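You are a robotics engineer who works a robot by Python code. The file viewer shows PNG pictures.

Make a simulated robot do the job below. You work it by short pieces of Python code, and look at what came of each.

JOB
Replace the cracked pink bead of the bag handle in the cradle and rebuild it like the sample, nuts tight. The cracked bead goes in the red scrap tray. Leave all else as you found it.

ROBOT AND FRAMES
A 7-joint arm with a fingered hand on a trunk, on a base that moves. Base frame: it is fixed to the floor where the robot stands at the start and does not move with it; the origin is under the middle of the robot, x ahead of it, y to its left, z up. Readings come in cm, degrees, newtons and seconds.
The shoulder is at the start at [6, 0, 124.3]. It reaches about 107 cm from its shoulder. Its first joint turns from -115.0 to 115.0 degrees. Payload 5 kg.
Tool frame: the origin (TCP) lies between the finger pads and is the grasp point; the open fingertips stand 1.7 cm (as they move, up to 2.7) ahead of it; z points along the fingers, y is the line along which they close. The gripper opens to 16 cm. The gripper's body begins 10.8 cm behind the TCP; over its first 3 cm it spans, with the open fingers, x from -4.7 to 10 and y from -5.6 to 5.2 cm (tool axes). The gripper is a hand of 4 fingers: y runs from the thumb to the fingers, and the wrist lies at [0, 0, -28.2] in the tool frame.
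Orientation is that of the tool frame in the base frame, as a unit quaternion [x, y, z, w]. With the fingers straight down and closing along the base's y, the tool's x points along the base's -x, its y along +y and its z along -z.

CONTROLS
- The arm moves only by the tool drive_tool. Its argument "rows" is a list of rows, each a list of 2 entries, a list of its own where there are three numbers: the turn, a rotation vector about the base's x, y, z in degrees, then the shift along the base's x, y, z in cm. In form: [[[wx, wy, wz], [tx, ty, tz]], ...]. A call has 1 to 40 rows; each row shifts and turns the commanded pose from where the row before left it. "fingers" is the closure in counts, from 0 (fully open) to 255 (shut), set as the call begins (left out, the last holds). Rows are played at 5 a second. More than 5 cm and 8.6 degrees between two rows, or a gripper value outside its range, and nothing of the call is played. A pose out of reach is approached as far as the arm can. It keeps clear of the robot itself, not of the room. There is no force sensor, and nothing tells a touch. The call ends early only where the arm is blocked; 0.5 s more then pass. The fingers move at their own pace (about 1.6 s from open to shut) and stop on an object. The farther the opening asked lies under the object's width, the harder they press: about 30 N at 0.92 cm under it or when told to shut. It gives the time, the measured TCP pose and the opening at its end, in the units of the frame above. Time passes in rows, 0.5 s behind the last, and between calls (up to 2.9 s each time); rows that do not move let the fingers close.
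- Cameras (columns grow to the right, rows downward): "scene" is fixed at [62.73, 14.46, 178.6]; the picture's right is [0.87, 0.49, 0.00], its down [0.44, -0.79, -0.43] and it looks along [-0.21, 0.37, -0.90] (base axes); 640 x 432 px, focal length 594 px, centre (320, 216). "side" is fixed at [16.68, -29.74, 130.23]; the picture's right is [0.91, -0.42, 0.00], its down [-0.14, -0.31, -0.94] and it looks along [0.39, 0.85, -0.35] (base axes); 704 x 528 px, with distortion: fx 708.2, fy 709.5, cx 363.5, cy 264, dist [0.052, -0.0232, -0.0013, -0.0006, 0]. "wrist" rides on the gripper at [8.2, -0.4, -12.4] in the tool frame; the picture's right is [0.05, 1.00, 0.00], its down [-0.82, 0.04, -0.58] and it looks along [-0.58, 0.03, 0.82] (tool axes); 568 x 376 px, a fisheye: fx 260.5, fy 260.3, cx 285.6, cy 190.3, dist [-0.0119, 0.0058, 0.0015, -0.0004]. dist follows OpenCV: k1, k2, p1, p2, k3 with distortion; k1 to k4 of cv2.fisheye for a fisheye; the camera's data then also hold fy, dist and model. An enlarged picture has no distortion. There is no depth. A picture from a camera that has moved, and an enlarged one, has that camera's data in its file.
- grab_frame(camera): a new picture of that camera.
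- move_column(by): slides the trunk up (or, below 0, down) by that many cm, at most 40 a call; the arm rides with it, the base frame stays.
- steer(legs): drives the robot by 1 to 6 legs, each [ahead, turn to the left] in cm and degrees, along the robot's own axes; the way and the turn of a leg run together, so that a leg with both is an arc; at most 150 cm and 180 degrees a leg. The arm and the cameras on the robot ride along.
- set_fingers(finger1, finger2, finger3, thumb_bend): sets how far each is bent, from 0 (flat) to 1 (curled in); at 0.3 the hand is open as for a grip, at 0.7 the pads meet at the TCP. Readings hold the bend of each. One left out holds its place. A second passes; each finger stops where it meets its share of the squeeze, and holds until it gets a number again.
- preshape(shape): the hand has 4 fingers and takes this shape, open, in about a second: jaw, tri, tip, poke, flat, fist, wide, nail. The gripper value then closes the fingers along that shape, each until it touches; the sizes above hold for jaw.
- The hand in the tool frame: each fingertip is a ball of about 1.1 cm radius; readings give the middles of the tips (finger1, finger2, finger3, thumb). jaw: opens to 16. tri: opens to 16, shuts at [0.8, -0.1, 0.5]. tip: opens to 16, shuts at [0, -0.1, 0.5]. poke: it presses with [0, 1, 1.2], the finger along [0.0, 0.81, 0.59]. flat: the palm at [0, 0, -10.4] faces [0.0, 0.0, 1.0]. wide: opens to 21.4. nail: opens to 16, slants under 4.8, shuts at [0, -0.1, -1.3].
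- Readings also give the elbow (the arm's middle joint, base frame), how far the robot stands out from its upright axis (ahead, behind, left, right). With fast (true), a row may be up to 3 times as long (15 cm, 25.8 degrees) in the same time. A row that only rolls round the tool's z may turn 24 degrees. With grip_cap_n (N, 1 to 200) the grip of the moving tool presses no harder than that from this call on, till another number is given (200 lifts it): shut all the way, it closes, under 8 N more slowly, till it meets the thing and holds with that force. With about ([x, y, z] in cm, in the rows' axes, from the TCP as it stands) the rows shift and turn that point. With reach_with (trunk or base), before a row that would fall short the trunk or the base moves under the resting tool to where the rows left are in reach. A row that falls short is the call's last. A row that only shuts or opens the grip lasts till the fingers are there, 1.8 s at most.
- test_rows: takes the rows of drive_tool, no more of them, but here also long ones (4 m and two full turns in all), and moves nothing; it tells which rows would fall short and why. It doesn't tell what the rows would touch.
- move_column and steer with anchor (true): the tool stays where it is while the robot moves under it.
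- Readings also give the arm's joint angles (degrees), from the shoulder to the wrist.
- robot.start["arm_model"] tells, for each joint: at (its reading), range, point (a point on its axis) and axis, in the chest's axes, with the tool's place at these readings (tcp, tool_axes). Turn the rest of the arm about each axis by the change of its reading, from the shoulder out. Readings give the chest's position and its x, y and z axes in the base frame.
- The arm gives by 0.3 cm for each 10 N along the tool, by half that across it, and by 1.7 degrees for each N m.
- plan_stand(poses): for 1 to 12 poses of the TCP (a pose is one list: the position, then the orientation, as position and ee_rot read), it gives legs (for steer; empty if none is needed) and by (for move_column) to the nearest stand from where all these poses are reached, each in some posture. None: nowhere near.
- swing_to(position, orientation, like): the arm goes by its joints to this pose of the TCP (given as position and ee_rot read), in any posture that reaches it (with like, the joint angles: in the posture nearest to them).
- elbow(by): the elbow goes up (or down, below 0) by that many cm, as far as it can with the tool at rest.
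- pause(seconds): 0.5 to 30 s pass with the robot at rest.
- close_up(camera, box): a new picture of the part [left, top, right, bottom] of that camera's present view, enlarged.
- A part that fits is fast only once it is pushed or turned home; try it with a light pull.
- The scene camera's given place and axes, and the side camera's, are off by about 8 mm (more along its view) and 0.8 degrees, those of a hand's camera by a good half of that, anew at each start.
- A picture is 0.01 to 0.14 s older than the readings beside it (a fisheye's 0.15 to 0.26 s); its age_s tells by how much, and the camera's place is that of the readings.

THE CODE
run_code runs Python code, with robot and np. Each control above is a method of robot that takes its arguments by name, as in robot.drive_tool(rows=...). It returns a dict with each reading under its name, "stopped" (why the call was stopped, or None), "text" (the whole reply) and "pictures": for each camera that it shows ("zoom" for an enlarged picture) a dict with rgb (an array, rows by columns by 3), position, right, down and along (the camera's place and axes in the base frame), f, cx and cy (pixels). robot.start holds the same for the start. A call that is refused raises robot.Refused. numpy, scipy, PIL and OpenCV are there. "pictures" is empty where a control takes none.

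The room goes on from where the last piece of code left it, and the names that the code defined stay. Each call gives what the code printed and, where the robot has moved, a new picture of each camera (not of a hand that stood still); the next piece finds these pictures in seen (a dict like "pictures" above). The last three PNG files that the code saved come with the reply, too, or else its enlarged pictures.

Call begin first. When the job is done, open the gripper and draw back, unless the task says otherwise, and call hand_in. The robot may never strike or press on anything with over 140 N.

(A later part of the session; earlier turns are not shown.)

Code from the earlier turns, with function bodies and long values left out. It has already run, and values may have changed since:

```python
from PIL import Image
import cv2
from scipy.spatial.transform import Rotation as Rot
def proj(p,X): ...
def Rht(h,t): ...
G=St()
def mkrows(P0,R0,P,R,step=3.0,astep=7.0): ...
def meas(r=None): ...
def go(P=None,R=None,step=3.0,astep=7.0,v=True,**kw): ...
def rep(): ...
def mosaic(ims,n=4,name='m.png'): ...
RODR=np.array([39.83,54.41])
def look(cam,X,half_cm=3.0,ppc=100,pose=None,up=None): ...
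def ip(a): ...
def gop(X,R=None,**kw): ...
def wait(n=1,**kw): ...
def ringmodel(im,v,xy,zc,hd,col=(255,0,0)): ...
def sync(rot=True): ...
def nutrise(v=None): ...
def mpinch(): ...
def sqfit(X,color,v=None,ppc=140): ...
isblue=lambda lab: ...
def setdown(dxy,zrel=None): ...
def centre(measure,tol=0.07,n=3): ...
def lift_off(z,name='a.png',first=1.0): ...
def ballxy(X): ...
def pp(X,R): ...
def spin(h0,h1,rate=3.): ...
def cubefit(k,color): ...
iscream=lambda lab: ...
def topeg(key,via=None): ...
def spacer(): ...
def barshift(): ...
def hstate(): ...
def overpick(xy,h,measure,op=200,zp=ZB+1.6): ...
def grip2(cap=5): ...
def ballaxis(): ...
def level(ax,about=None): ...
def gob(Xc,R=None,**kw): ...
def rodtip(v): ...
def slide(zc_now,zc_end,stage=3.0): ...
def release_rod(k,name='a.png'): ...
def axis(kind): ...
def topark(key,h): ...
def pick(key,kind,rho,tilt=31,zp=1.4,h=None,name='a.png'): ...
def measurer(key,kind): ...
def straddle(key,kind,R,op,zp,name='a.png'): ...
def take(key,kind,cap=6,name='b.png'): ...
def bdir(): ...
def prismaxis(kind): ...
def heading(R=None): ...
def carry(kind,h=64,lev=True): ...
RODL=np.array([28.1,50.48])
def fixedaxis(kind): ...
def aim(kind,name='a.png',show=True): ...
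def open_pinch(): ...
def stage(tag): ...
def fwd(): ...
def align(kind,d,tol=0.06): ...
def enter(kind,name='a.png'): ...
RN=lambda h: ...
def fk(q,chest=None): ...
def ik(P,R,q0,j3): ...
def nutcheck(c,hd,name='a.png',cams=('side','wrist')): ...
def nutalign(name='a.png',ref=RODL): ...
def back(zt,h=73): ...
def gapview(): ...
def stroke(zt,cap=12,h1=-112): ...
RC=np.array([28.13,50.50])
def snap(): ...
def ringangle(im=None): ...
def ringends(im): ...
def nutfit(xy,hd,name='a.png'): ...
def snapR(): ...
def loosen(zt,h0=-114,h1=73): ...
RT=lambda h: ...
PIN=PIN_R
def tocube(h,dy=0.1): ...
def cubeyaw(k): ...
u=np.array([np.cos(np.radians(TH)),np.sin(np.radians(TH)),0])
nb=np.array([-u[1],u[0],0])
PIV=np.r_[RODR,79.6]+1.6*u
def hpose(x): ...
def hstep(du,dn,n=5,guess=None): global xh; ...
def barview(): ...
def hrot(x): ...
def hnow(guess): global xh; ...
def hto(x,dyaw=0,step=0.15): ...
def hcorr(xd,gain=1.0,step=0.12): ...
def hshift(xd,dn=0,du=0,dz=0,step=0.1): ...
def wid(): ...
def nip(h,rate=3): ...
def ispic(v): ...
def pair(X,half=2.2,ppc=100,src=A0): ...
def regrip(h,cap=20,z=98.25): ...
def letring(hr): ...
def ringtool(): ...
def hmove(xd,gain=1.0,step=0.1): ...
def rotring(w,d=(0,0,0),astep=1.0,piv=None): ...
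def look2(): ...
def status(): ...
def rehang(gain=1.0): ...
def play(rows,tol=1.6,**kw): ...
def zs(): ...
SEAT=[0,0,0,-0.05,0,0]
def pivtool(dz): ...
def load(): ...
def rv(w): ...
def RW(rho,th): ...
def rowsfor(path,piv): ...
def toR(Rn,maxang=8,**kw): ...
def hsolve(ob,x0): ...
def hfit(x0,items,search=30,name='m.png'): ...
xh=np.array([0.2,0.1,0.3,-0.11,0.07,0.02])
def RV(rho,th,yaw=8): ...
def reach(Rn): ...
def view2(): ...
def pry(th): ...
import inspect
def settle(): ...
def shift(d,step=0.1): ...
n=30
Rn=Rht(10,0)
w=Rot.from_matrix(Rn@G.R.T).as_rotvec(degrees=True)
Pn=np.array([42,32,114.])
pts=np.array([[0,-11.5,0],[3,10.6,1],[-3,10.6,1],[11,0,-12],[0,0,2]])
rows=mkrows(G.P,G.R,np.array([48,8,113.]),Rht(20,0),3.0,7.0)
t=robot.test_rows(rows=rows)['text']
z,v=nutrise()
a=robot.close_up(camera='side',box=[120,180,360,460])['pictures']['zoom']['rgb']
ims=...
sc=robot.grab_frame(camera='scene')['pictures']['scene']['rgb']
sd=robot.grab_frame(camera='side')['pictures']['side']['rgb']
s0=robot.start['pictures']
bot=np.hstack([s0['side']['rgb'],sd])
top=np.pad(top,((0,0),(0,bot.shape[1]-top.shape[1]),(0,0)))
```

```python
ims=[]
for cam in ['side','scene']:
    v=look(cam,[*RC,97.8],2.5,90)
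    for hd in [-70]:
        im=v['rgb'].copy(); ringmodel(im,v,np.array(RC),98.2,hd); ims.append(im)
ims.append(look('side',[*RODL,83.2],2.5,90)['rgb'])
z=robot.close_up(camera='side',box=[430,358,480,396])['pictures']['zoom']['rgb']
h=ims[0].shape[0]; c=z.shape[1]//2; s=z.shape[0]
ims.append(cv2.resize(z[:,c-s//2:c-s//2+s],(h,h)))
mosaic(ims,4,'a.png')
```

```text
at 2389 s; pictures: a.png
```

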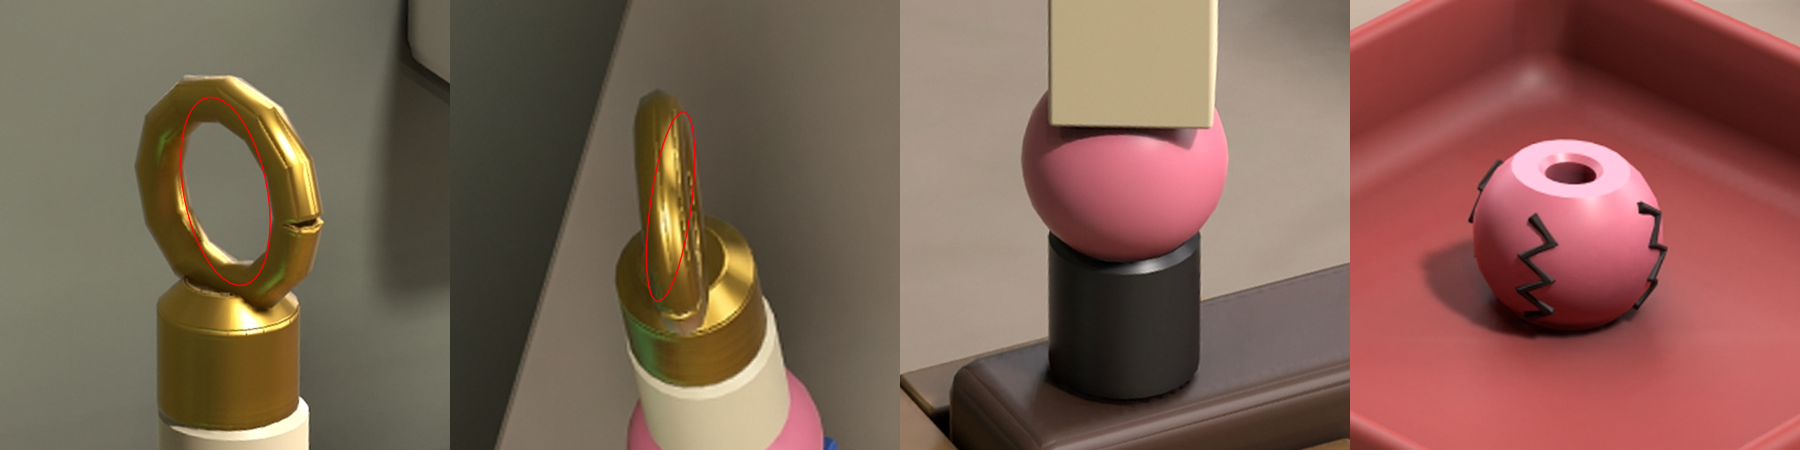

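```python
ims=[]
vs={cam:look(cam,[*RC,97.8],2.0,100) for cam in ['side','scene']}
for cam in ['side','scene']:
    for hd in [-62,-56,-50,-44]:
        v=vs[cam]; im=v['rgb'].copy(); ringmodel(im,v,np.array(RC),98.2,hd); cv2.putText(im,str(hd),(5,25),0,0.8,(255,255,255),2); ims.append(im)
mosaic(ims,4,'a.png')
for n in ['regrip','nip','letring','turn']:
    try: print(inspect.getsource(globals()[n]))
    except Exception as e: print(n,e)
import types
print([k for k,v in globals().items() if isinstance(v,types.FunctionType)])
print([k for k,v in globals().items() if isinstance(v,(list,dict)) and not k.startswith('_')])
```

```text
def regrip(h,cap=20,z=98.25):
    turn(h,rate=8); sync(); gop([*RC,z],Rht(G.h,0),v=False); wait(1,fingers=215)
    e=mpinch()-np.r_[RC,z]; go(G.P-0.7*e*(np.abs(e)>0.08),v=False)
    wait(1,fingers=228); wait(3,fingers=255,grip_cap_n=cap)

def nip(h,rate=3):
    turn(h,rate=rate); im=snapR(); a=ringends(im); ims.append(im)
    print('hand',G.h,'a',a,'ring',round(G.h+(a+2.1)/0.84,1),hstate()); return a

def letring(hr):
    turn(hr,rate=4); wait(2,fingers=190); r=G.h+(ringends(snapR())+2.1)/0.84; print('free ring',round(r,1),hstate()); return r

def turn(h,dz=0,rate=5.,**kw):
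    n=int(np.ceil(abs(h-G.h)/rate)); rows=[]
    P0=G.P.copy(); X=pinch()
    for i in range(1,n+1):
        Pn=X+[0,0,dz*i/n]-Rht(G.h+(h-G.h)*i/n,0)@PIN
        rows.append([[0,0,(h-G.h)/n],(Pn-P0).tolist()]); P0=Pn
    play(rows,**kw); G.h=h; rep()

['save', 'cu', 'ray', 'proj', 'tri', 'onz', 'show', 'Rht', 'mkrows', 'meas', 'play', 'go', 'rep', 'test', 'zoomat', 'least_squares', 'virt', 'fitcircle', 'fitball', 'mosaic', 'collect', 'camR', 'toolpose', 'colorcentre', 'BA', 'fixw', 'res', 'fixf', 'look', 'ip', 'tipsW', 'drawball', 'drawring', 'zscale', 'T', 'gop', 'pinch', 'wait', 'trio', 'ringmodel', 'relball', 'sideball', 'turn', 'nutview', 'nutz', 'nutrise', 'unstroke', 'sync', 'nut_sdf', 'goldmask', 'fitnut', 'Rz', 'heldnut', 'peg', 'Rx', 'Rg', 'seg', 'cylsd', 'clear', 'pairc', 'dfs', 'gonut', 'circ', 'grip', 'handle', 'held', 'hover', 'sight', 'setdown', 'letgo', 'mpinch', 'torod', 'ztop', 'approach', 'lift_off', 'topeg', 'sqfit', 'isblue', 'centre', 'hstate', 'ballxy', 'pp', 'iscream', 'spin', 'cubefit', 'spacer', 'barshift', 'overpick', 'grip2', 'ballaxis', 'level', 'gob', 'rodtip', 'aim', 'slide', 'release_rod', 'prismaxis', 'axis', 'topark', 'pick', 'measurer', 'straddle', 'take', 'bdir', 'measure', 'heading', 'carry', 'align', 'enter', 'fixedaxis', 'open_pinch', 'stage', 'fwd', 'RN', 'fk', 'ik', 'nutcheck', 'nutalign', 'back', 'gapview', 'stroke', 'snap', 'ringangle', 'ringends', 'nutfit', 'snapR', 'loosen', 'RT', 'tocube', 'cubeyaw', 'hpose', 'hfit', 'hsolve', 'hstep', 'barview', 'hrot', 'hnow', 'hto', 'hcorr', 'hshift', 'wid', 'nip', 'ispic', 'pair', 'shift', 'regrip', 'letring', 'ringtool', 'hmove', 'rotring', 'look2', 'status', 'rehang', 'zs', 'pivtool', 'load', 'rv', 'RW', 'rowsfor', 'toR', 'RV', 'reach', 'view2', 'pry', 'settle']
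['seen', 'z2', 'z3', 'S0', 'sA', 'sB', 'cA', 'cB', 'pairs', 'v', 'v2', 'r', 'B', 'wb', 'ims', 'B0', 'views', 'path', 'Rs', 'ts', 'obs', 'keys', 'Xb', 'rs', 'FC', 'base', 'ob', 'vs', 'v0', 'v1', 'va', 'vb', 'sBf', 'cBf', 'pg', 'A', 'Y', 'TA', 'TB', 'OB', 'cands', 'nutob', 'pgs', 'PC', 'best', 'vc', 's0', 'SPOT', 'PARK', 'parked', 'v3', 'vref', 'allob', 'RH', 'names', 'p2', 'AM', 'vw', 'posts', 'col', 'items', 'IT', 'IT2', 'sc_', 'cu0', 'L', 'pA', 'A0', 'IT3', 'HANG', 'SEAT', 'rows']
at 2389 s; pictures: a.png
```

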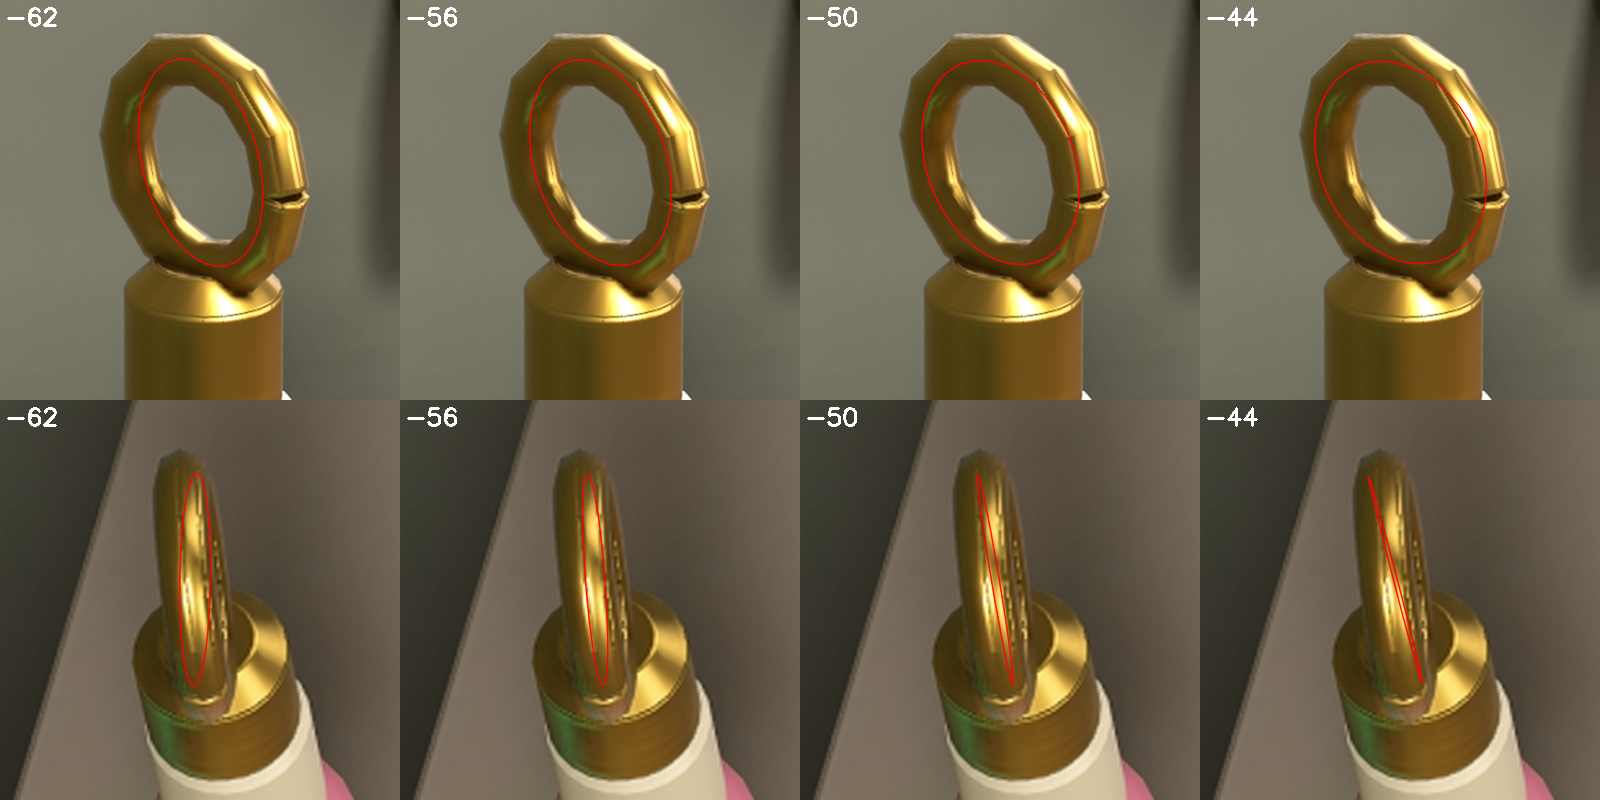

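```python
print(PIN,RC,RODL,RODR)
def tst(legs):
    P,R=G.P.copy(),G.R.copy(); rows=[]
    for X,Rn in legs:
        Pn=np.array(X,float)-Rn@PIN; rows+=mkrows(P,R,Pn,Rn,8.0,20.0); P,R=Pn,Rn
    print(len(rows),robot.test_rows(rows=rows)['text'][:300])
tst([([42,32,112],Rht(0,0)),([*RC,108],Rht(-50,0)),([*RC,96.3],Rht(-50,0)),([*RC,96.3],Rht(-100,0))])
```

```text
[ 0.   -0.15  0.47] [28.13 50.5 ] [28.1  50.48] [39.83 54.41]
12 would fall short: row 12 (row 12: the arm would meet the robot's body; short by 0.1 cm and 19.0 degrees; another posture of the arm reaches the last pose; with reach_with the robot looks for a place from which the rows are in reach)
fingertips at the last pose, as now bent (base frame): [[18.7, 49.1
at 2389 s; pictures: scene, wrist, side
```

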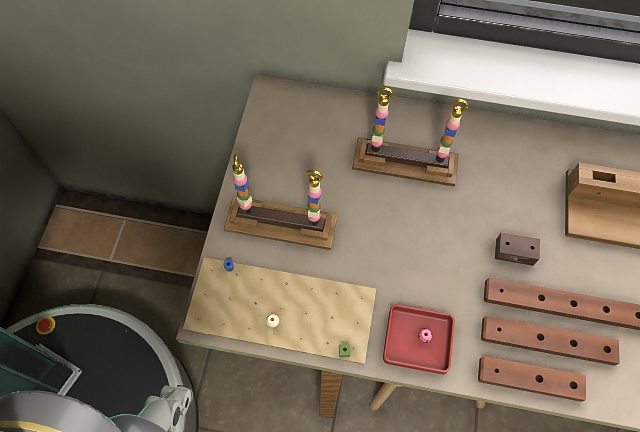

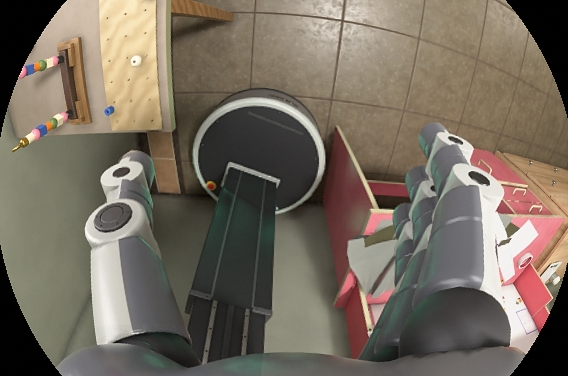

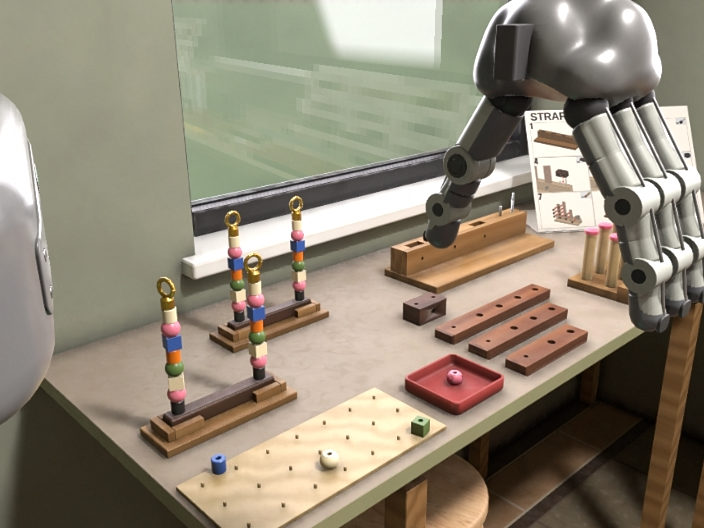

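```python
G.r=robot.preshape(shape='tip'); wait(3,fingers=190,grip_cap_n=12); print(G.r['gripper_width'],G.r['fingertips'])
sync()
tst([([42,32,112],Rht(0,0)),([*RC,108],Rht(-30,0)),([*RC,96.3],Rht(-30,0)),([*RC,96.3],Rht(-75,0))])
gop([42,32,112],Rht(0,0)); gop([*RC,108],Rht(-30,0)); G.h=-30; wait(2); sync()
gop([*RC,102.5],Rht(-30,0),step=1.0); wait(2); print(mpinch())
nutcheck(np.r_[RC,98.2],-50)
```

```text
4.21 [[3.03, 12.09, -1.17], [0.04, 3.01, 0.54], [-3.02, 12.58, -1.5], [0.03, -3.41, 0.45]]
12 every row is in reach
fingertips at the last pose, as now bent (base frame): [[16.9, 44.5, 98.0], [24.9, 49.8, 96.2], [15.0, 50.2, 98.3], [31.1, 51.4, 96.4]]
t 2394.7 P [ 41.76  32.09 112.53] err [-0.24  0.24  0.06] rerr [-0.11 -0.23 -0.11] w 4.21 tips [0.01, 3.09, 0.62] [0.06, -3.4, 0.4] q [-11.4, 30.8, 36.4, 115.7, -40.3, 48.8, 142.2]
t 2396.7 P [ 27.96  50.5  108.55] err [-0.1   0.13  0.08] rerr [-0.17 -0.19  0.45] w 4.21 tips [0.01, 3.09, 0.62] [0.06, -3.4, 0.4] q [-68.1, 37.5, -1.8, 102.5, -10.9, 46.4, 173.2]
t 2398.8 P [ 27.82  50.37 102.84] err [-0.23 -0.   -0.13] rerr [-0.03 -0.11 -0.38] w 4.21 tips [0.01, 3.09, 0.62] [0.06, -3.4, 0.4] q [-75.1, 44.3, -11.0, 102.2, 3.3, 40.3, 165.8]
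[ 27.94  50.47 102.35]
at 2399 s; pictures: scene, wrist, side, a.png
```

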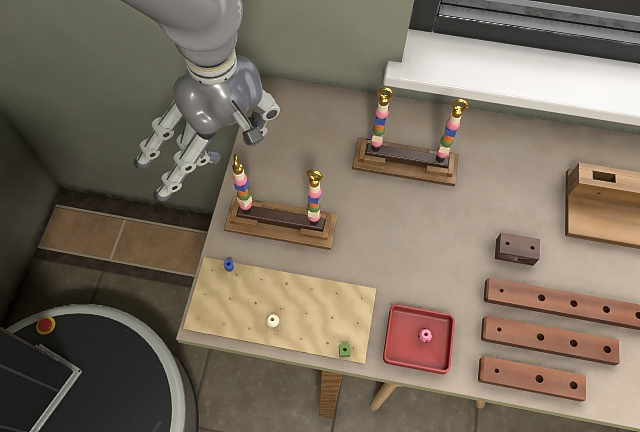

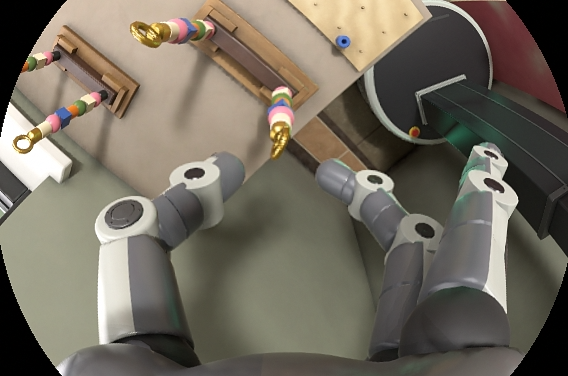

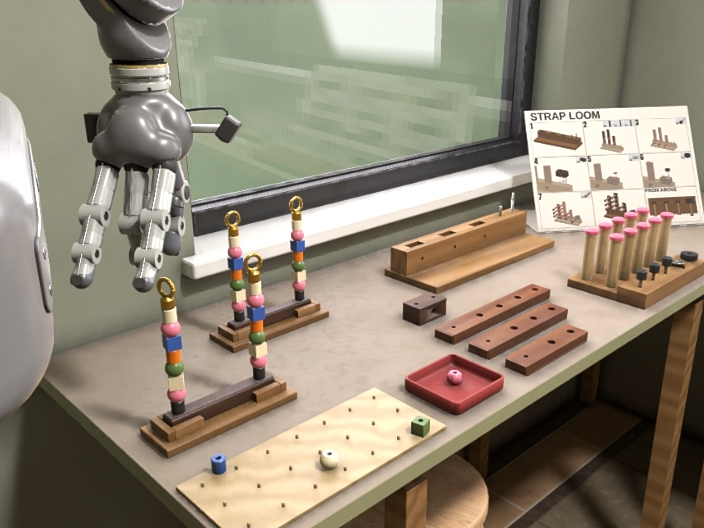

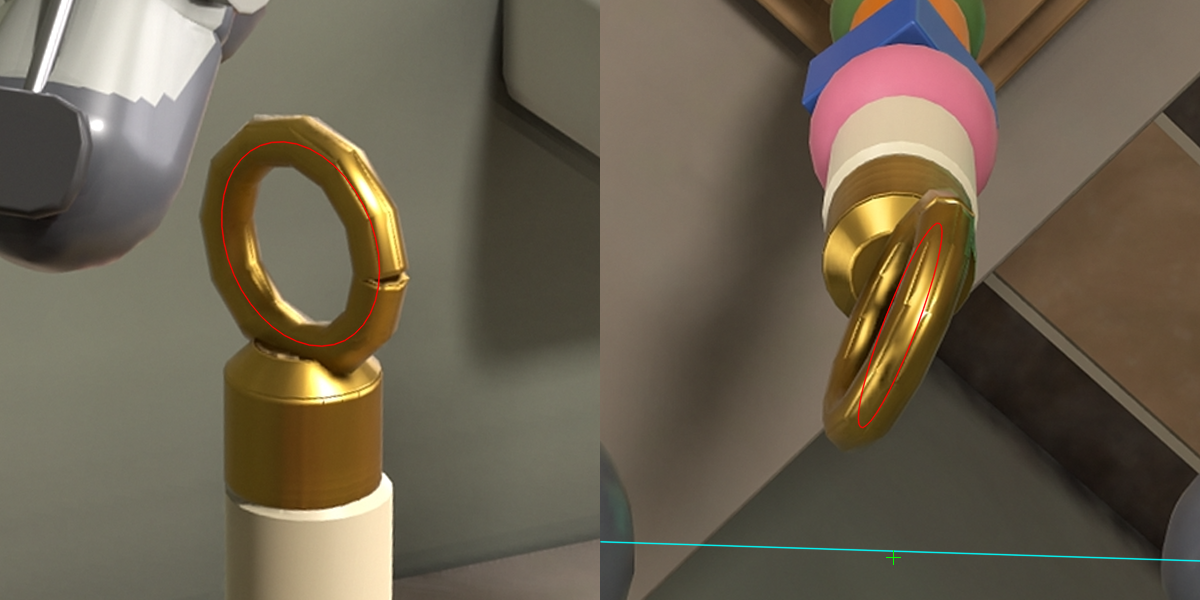

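```python
sync(); gop([*RC,96.3],Rht(-30,0),step=0.6); wait(2)
for i in range(2):
    e=mpinch()-np.r_[RC,96.3]; print('e',e)
    if np.abs(e).max()<0.09: break
    go(G.P-0.7*e*(np.abs(e)>0.06),v=False); wait(2)
wait(2,fingers=205); print(G.r['gripper_width'],G.r['fingertips'],mpinch())
ims=[]
Pm,Rm=meas()
for cam in ['side','wrist']:
    v=look(cam,[*RC,96.8],3.0,100); im=v['rgb'].copy(); ringmodel(im,v,np.array(RC),98.2,-52)
    a,b=[proj(v,Pm+Rm@np.array(G.r['fingertips'][k])) for k in (1,3)]; cv2.line(im,ip(a),ip(b),(0,255,255),1,cv2.LINE_AA)
    cv2.drawMarker(im,ip(proj(v,np.r_[RC,96.3])),(0,255,0),cv2.MARKER_CROSS,14); ims.append(im)
mosaic(ims,2,'a.png')
print(robot.test_rows(rows=[[[0,0,-5],[0,0,0]]]*10)['text'][:250]); print(G.r['text'])
```

```text
t 2402.0 P [28.18 50.41 96.89] err [0.12 0.04 0.12] rerr [ 0.08 -0.14 -0.38] w 4.21 tips [0.01, 3.09, 0.62] [0.06, -3.4, 0.4] q [-81.3, 52.8, -19.2, 100.2, 20.1, 37.1, 154.4]
e [0.1  0.13 0.09]
e [0.03 0.06 0.  ]
3.18 [[3.05, 12.18, -1.29], [0.01, 2.6, 0.62], [-3.02, 12.28, -1.27], [0.03, -2.73, 0.42]] [28.16 50.55 96.3 ]
every row is in reach
fingertips at the last pose, as now bent (base frame): [[16.5, 45.3, 98.1], [25.5, 49.9, 96.2], [15.4, 51.2, 98.1], [30.8, 50.8, 96.4]]
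t: 2405.0
position: [28.13, 50.44, 96.67]
ee_rot: [0.965, -0.262, 0.001, -0.001]
gripper_width: 3.18
shape: tip
bend: [0.02, 0.62, 0.02, 0.62]
fingertips: [[3.05, 12.18, -1.29], [0.01, 2.6, 0.62], [-3.02, 12.28, -1.27], [0.03, -2.73, 0.42]]
joint angles: [-81.2, 52.8, -19.1, 100.3, 20.2, 36.9, 154.4]
elbow: [12.21, 32.52, 156.67]
joints allow a turn about the tool's z of: [50.0, -360.0]
trunk travel left (down, up): [-96.9, 2.1]
robot x, y, heading: [-0.07, -0.08, 0.1]
stands out: [38.1, 30.2, 58.2, 34.5]
chest position: [-0.07, 0.06, 136.01]
chest axes: [[1.0, 0.0, 0.0], [0.0, 1.0, -0.0003], [0.0, 0.0003, 1.0]]
at 2405 s; pictures: scene, wrist, side, a.png
```

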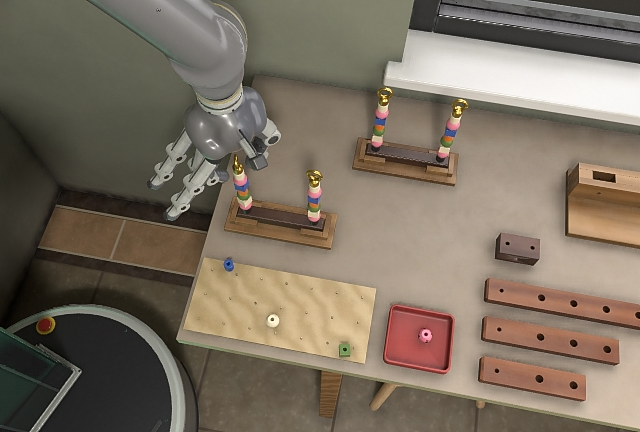

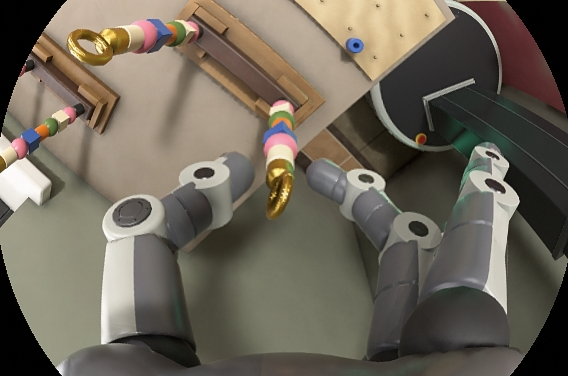

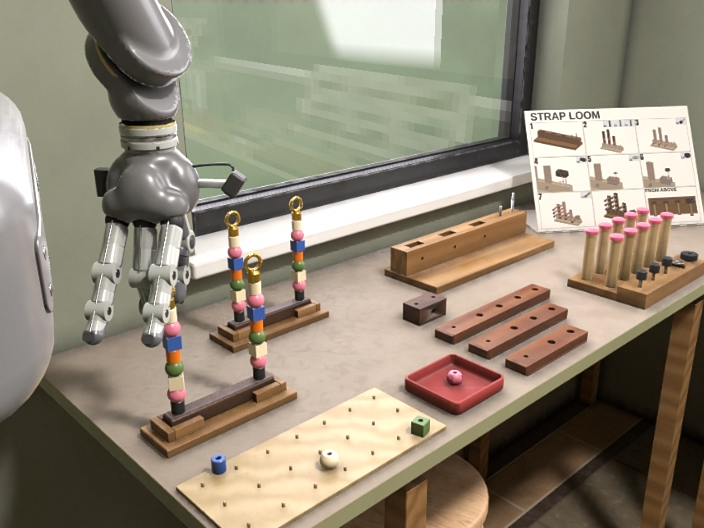

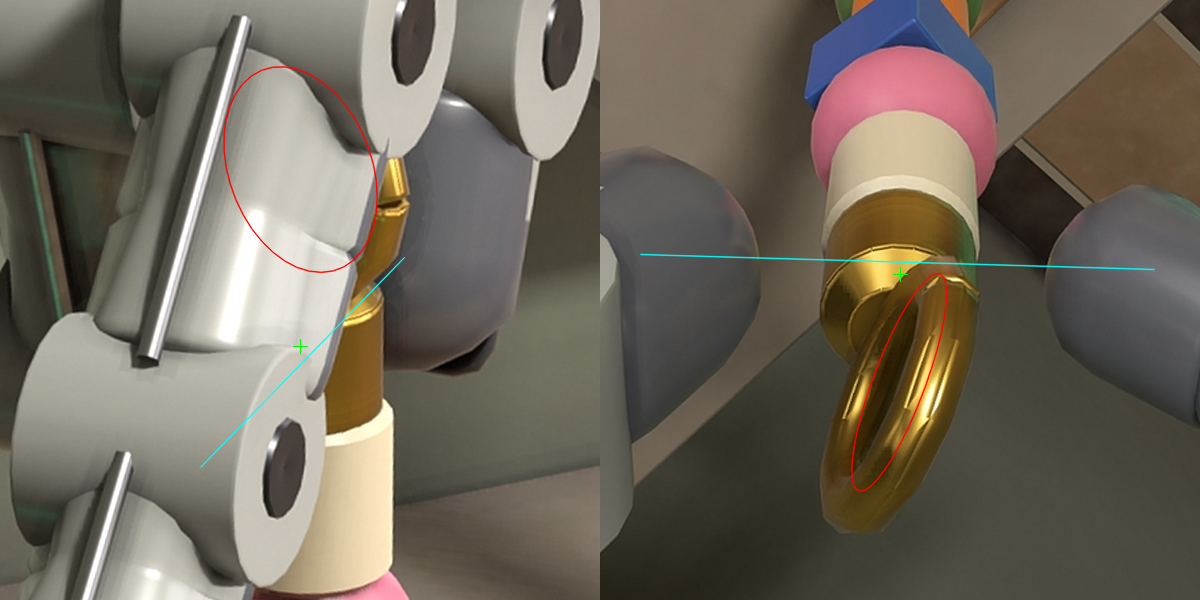

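```python
go(G.P+[0,0,0.06]-0.05*G.R[:,0],v=False); wait(2,fingers=218); print(G.r['gripper_width'])
wait(4,fingers=255,grip_cap_n=8); print(G.r['gripper_width'],G.r['fingertips'],G.r['bend'],hstate())
def ringhd(guess,name=None,cam='wrist'):
    """heading of the left ring from its outline"""
    v=look(cam,[*RC,97.6],2.6,90); im=v['rgb'].copy(); ringmodel(im,v,np.array(RC),98.2,guess); return im
ims=[ringhd(-52),ringhd(-52,cam='scene')]
mosaic(ims,2,'a.png')
```

```text
2.41
0.0 [[3.06, 12.15, -1.26], [0.04, 0.68, 0.51], [-3.01, 11.86, -1.06], [0.03, -0.95, 0.37]] [0.05, 0.71, 0.05, 0.7] (array([ 0.26, -0.06,  0.64]), array([0.12, 0.11, 0.94]))
at 2410 s; pictures: scene, wrist, side, a.png
```

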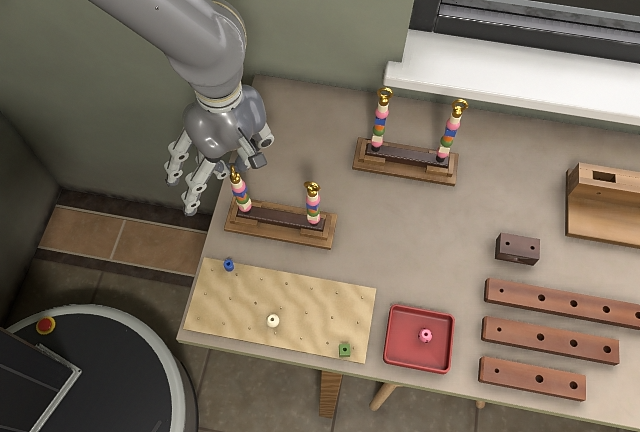

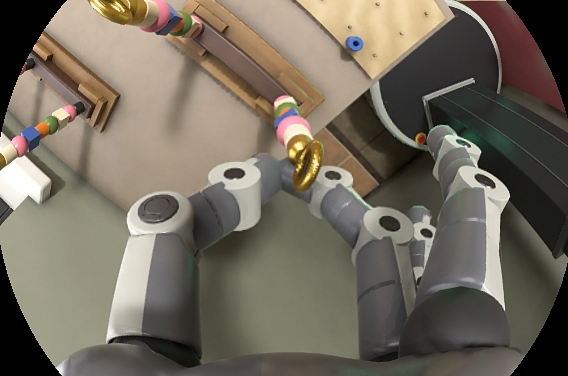

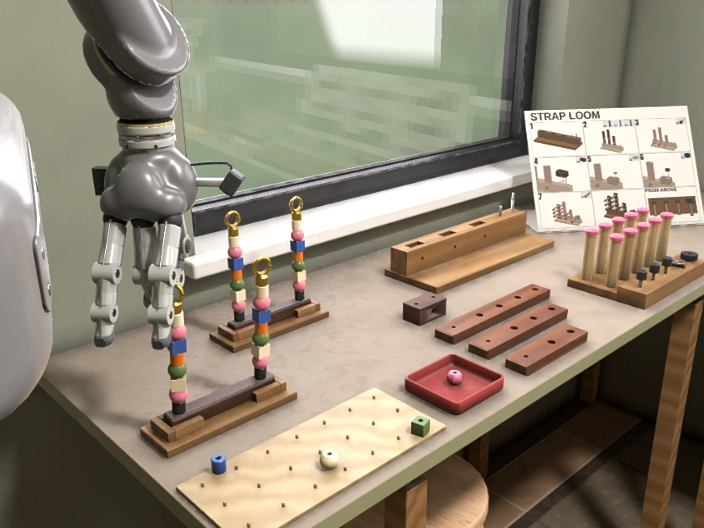

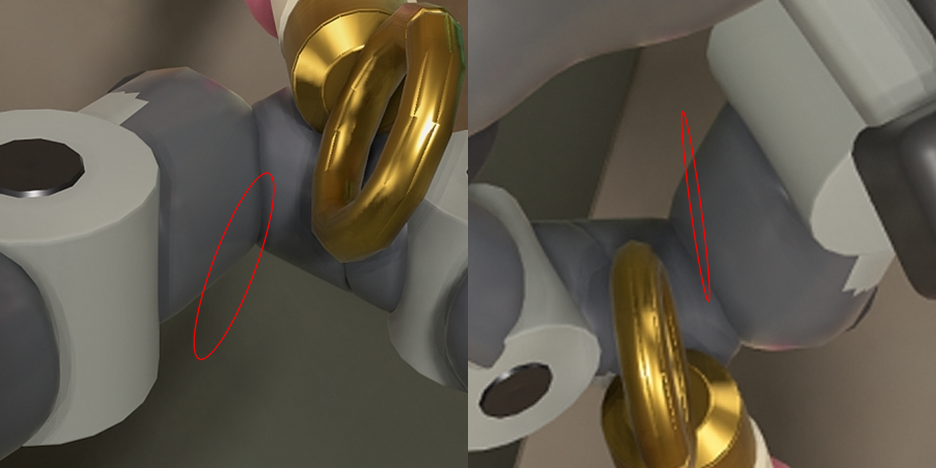

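```python
print(PIV,SEAT)
hnow([0,6,0,0,0,0.1]); hnow(xh)
X=hpose(xh)(np.r_[RC,96.3]); Pm,Rm=meas(); print('nut body in tool',Rm.T@(X-Pm), 'disp',(X-np.r_[RC,96.3])@u,(X-np.r_[RC,96.3])@nb)
a=robot.close_up(camera='side',box=[130,360,310,460])['pictures']['zoom']['rgb']; Image.fromarray(a).save('a.png')
b=robot.close_up(camera='wrist',box=[170,0,340,150])['pictures']['zoom']['rgb']; Image.fromarray(b).save('b.png')
```

```text
[41.35 54.92 79.6 ] [0, 0, 0, -0.05, 0, 0]
pose [ 0.3   7.09  0.17 -0.04  0.04  0.18] err 0.11 left bottom [-0.04 -0.    0.26] right bottom [-0.04  0.04  0.19]
pose [0.15 6.89 0.12 0.01 0.11 0.1 ] err 0.07 left bottom [0.01 0.08 0.14] right bottom [0.01 0.1  0.1 ]
nut body in tool [1.76 0.82 0.63] disp 0.05607937782400134 -1.9257761321052795
at 2429 s; pictures: m.png, a.png, b.png
```

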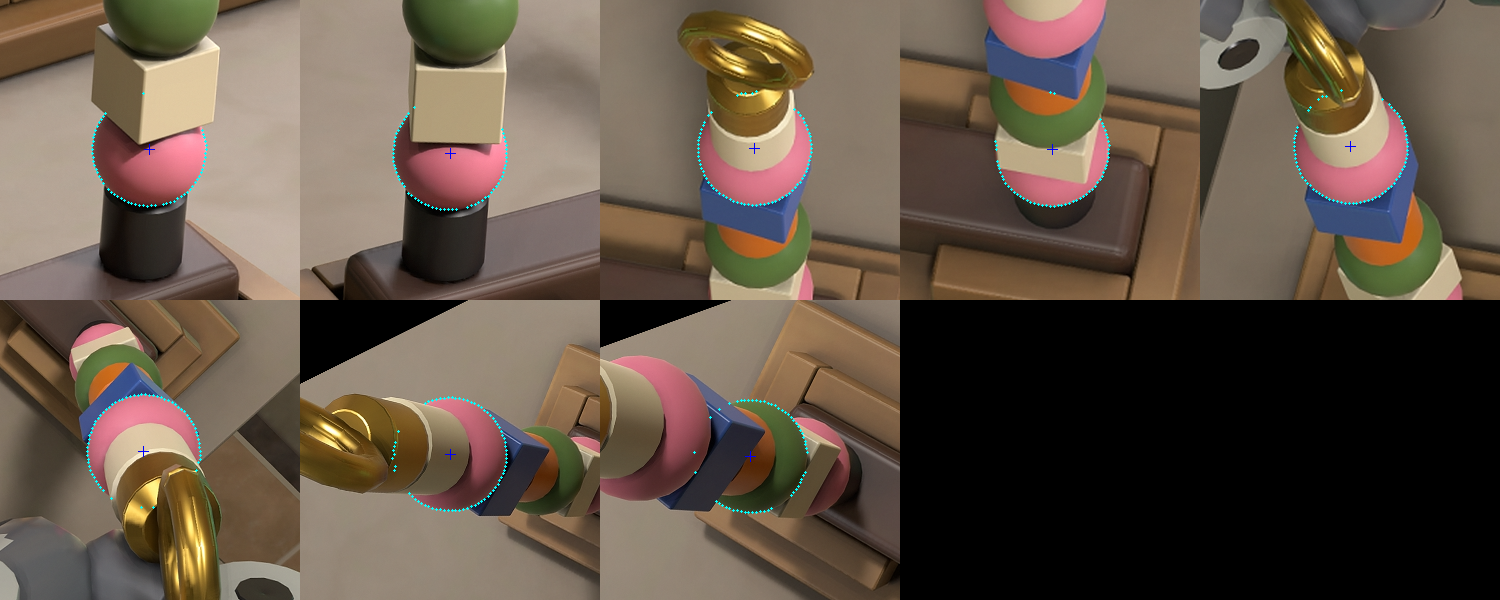

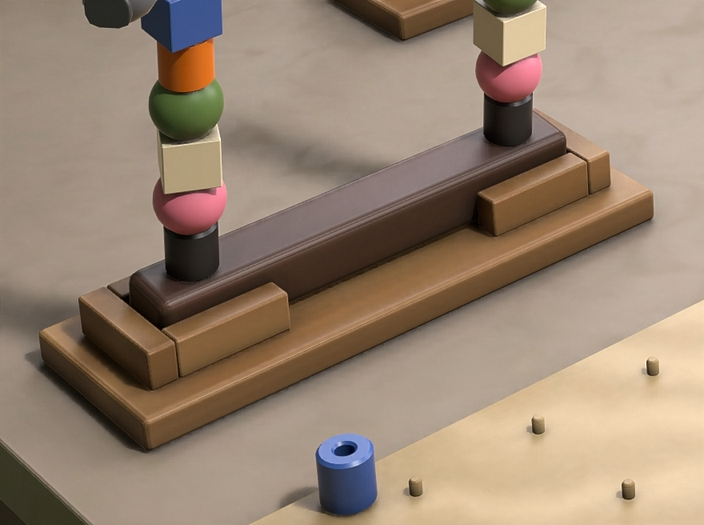

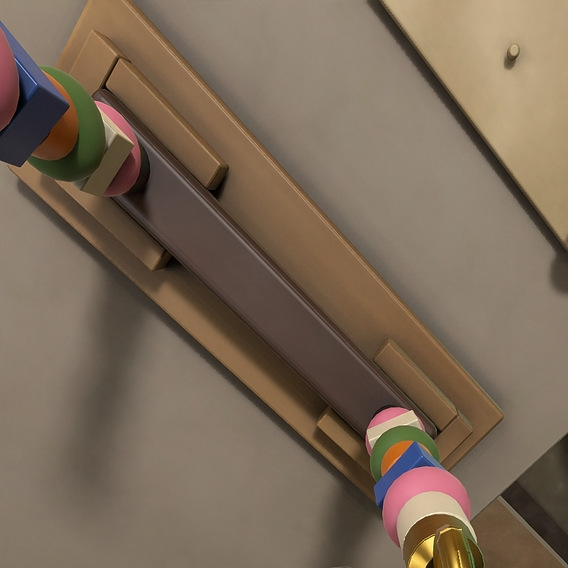

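```python
for k in range(5):
    r0=xh[1]
    shift(0.42*nb,step=0.07); wait(1)
    g=xh.copy(); g[1]=max(0,g[1]-1.4); hnow(g)
    if r0-xh[1]<0.5: print('does not follow'); break
X=hpose(xh)(np.r_[RC,96.3]); Pm,Rm=meas(); print('nut body in tool',Rm.T@(X-Pm),G.r['fingertips'])
```

```text
t 2433.8 P [27.9  50.82 96.88] err [0.1  0.12 0.11] rerr [ 0.08 -0.14 -0.38] w 0.0 tips [0.02, 0.59, 0.61] [-0.04, -1.04, 0.32] q [-81.7, 53.0, -19.3, 99.8, 20.1, 37.3, 154.8]
pose [ 0.28  5.84 -0.14  0.01  0.09  0.09] err 0.06 left bottom [0.01 0.12 0.16] right bottom [0.01 0.09 0.1 ]
t 2443.7 P [27.8  51.13 96.76] err [ 0.13  0.03 -0.01] rerr [-0.   -0.   -0.38] w 0.0 tips [0.02, 0.59, 0.61] [-0.06, -0.9, 0.27] q [-82.0, 53.4, -19.4, 99.1, 20.0, 37.8, 155.1]
pose [ 0.11  4.9  -0.15  0.03  0.11  0.04] err 0.09 left bottom [0.03 0.15 0.08] right bottom [0.03 0.12 0.05]
t 2445.3 P [27.65 51.59 96.82] err [0.11 0.09 0.05] rerr [-0.   -0.   -0.38] w 0.0 tips [0.02, 0.59, 0.61] [-0.06, -0.9, 0.27] q [-82.3, 53.6, -19.5, 98.6, 19.9, 38.2, 155.3]
pose [ 0.19  4.05 -0.07  0.01  0.08  0.05] err 0.06 left bottom [0.01 0.1  0.11] right bottom [0.01 0.08 0.06]
t 2446.9 P [27.46 52.02 96.74] err [ 0.06  0.12 -0.03] rerr [-0.   -0.   -0.38] w 0.0 tips [0.02, 0.59, 0.61] [-0.06, -0.9, 0.27] q [-82.6, 54.0, -19.7, 97.8, 19.7, 38.8, 155.7]
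pose [ 0.    2.34 -0.09  0.    0.09  0.02] err 0.13 left bottom [0.   0.11 0.02] right bottom [0.   0.09 0.02]
t 2448.6 P [27.4  52.44 96.75] err [ 0.13  0.14 -0.02] rerr [-0.   -0.   -0.38] w 0.0 tips [0.02, 0.59, 0.61] [-0.06, -0.9, 0.27] q [-83.0, 54.2, -19.8, 97.1, 19.5, 39.3, 156.0]
pose [ 0.34  1.17 -0.07  0.    0.1  -0.01] err 0.06 left bottom [0.   0.11 0.07] right bottom [0.  0.1 0. ]
nut body in tool [1.84 1.38 0.38] [[3.0, 9.44, 0.5], [0.02, 0.59, 0.61], [-3.01, 9.34, 0.53], [-0.06, -0.9, 0.27]]
at 2449 s; pictures: scene, wrist, side, m.png
```

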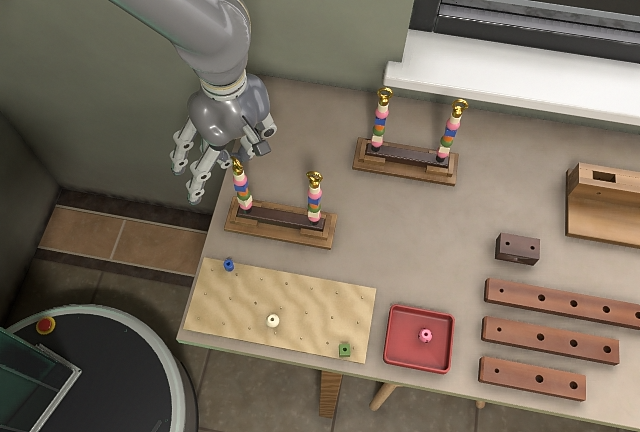

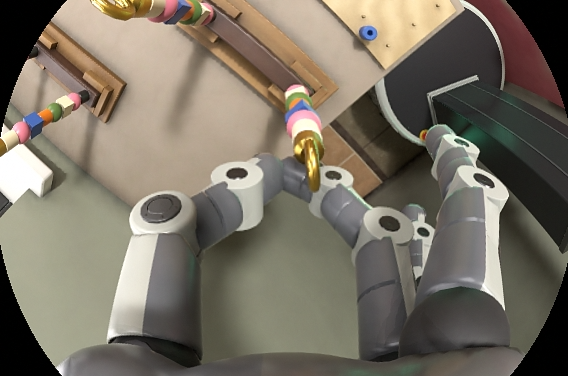

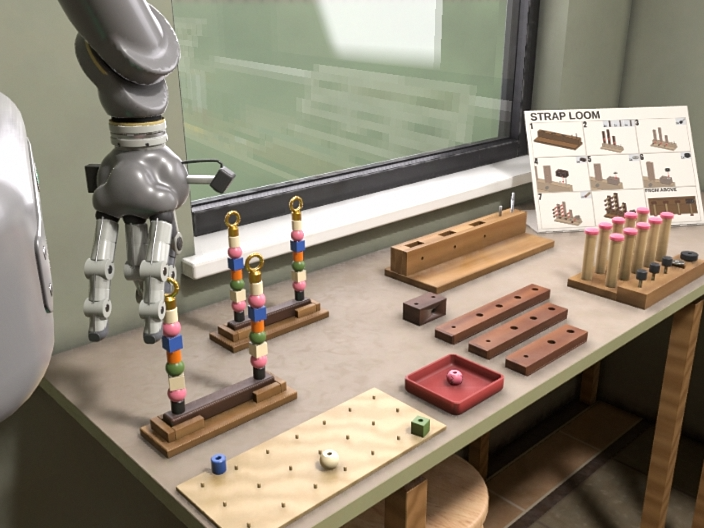

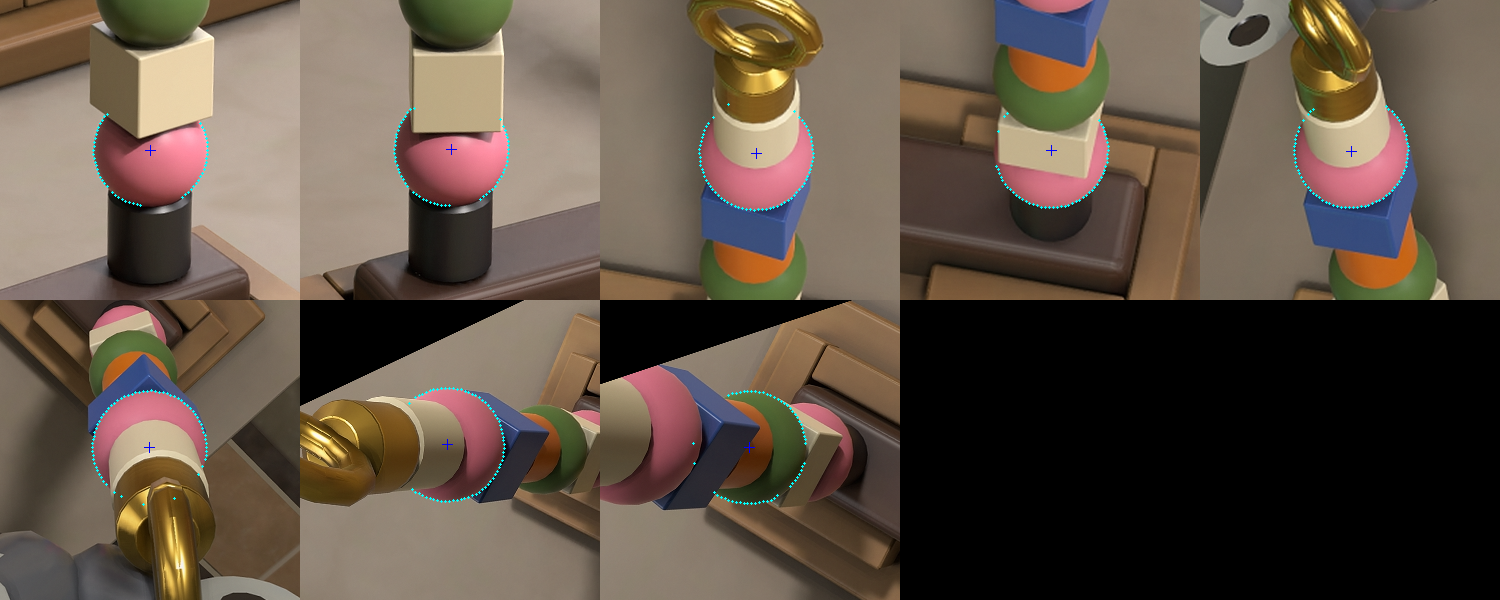

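```python
shift(0.5*nb,step=0.07); wait(1); hnow([0]*6)
shift(-1.2*G.R[:,0],step=0.15); wait(3,fingers=190,grip_cap_n=12); print(G.r['gripper_width'])
shift([0,0,6.0],step=0.6); wait(2); sync()
gop([*RC,102.5],Rht(-30,0),step=0.8); wait(2)
hnow([0]*6); print(hstate()); print('ring top',nutrise()[0])
ims=[]
vs={cam:look(cam,[*RC,97.8],2.0,100) for cam in ['side','scene','wrist']}
for cam in ['side','scene','wrist']:
    for hd in [-40,-32,-24,-16]:
        v=vs[cam]; im=v['rgb'].copy(); ringmodel(im,v,np.array(RC),98.2,hd); cv2.putText(im,str(hd),(5,25),0,0.8,(255,255,255),2); ims.append(im)
mosaic(ims,4,'a.png')
```

```text
t 2450.6 P [27.35 52.83 96.75] err [ 0.24  0.06 -0.02] rerr [-0.   -0.   -0.38] w 0.0 tips [0.02, 0.59, 0.61] [-0.06, -0.9, 0.27] q [-83.2, 54.7, -20.0, 96.1, 19.3, 39.9, 156.2]
pose [ 0.49  0.05 -0.17 -0.03  0.06  0.02] err 0.12 left bottom [-0.03  0.1   0.14] right bottom [-0.03  0.06  0.03]
t 2453.0 P [26.22 53.52 96.85] err [0.15 0.15 0.08] rerr [-0.   -0.   -0.38] w 0.0 tips [0.02, 0.59, 0.61] [-0.06, -0.9, 0.27] q [-84.5, 54.8, -20.2, 95.8, 19.3, 40.3, 157.2]
3.98
t 2456.9 P [ 26.29  53.46 102.84] err [0.22 0.09 0.07] rerr [-0.   -0.   -0.38] w 3.98 tips [0.01, 2.99, 0.61] [-0.01, -3.28, 0.37] q [-86.7, 48.5, -23.2, 97.6, 15.7, 46.0, 157.2]
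t 2458.8 P [ 27.94  50.4  102.97] err [-0.12  0.03 -0.  ] rerr [ 0.11 -0.03 -0.38] w 3.98 tips [0.01, 2.99, 0.61] [-0.01, -3.28, 0.37] q [-84.3, 46.2, -23.0, 102.1, 16.7, 43.2, 154.1]
pose [ 0.38  0.66 -0.11 -0.02  0.05  0.02] err 0.08 left bottom [-0.02  0.08  0.12] right bottom [-0.02  0.05  0.03]
(array([-0.03,  0.02,  0.6 ]), array([0.01, 0.01, 0.98]))
ring top 99.56843002067032
at 2459 s; pictures: scene, wrist, side, m.png, a.png
```

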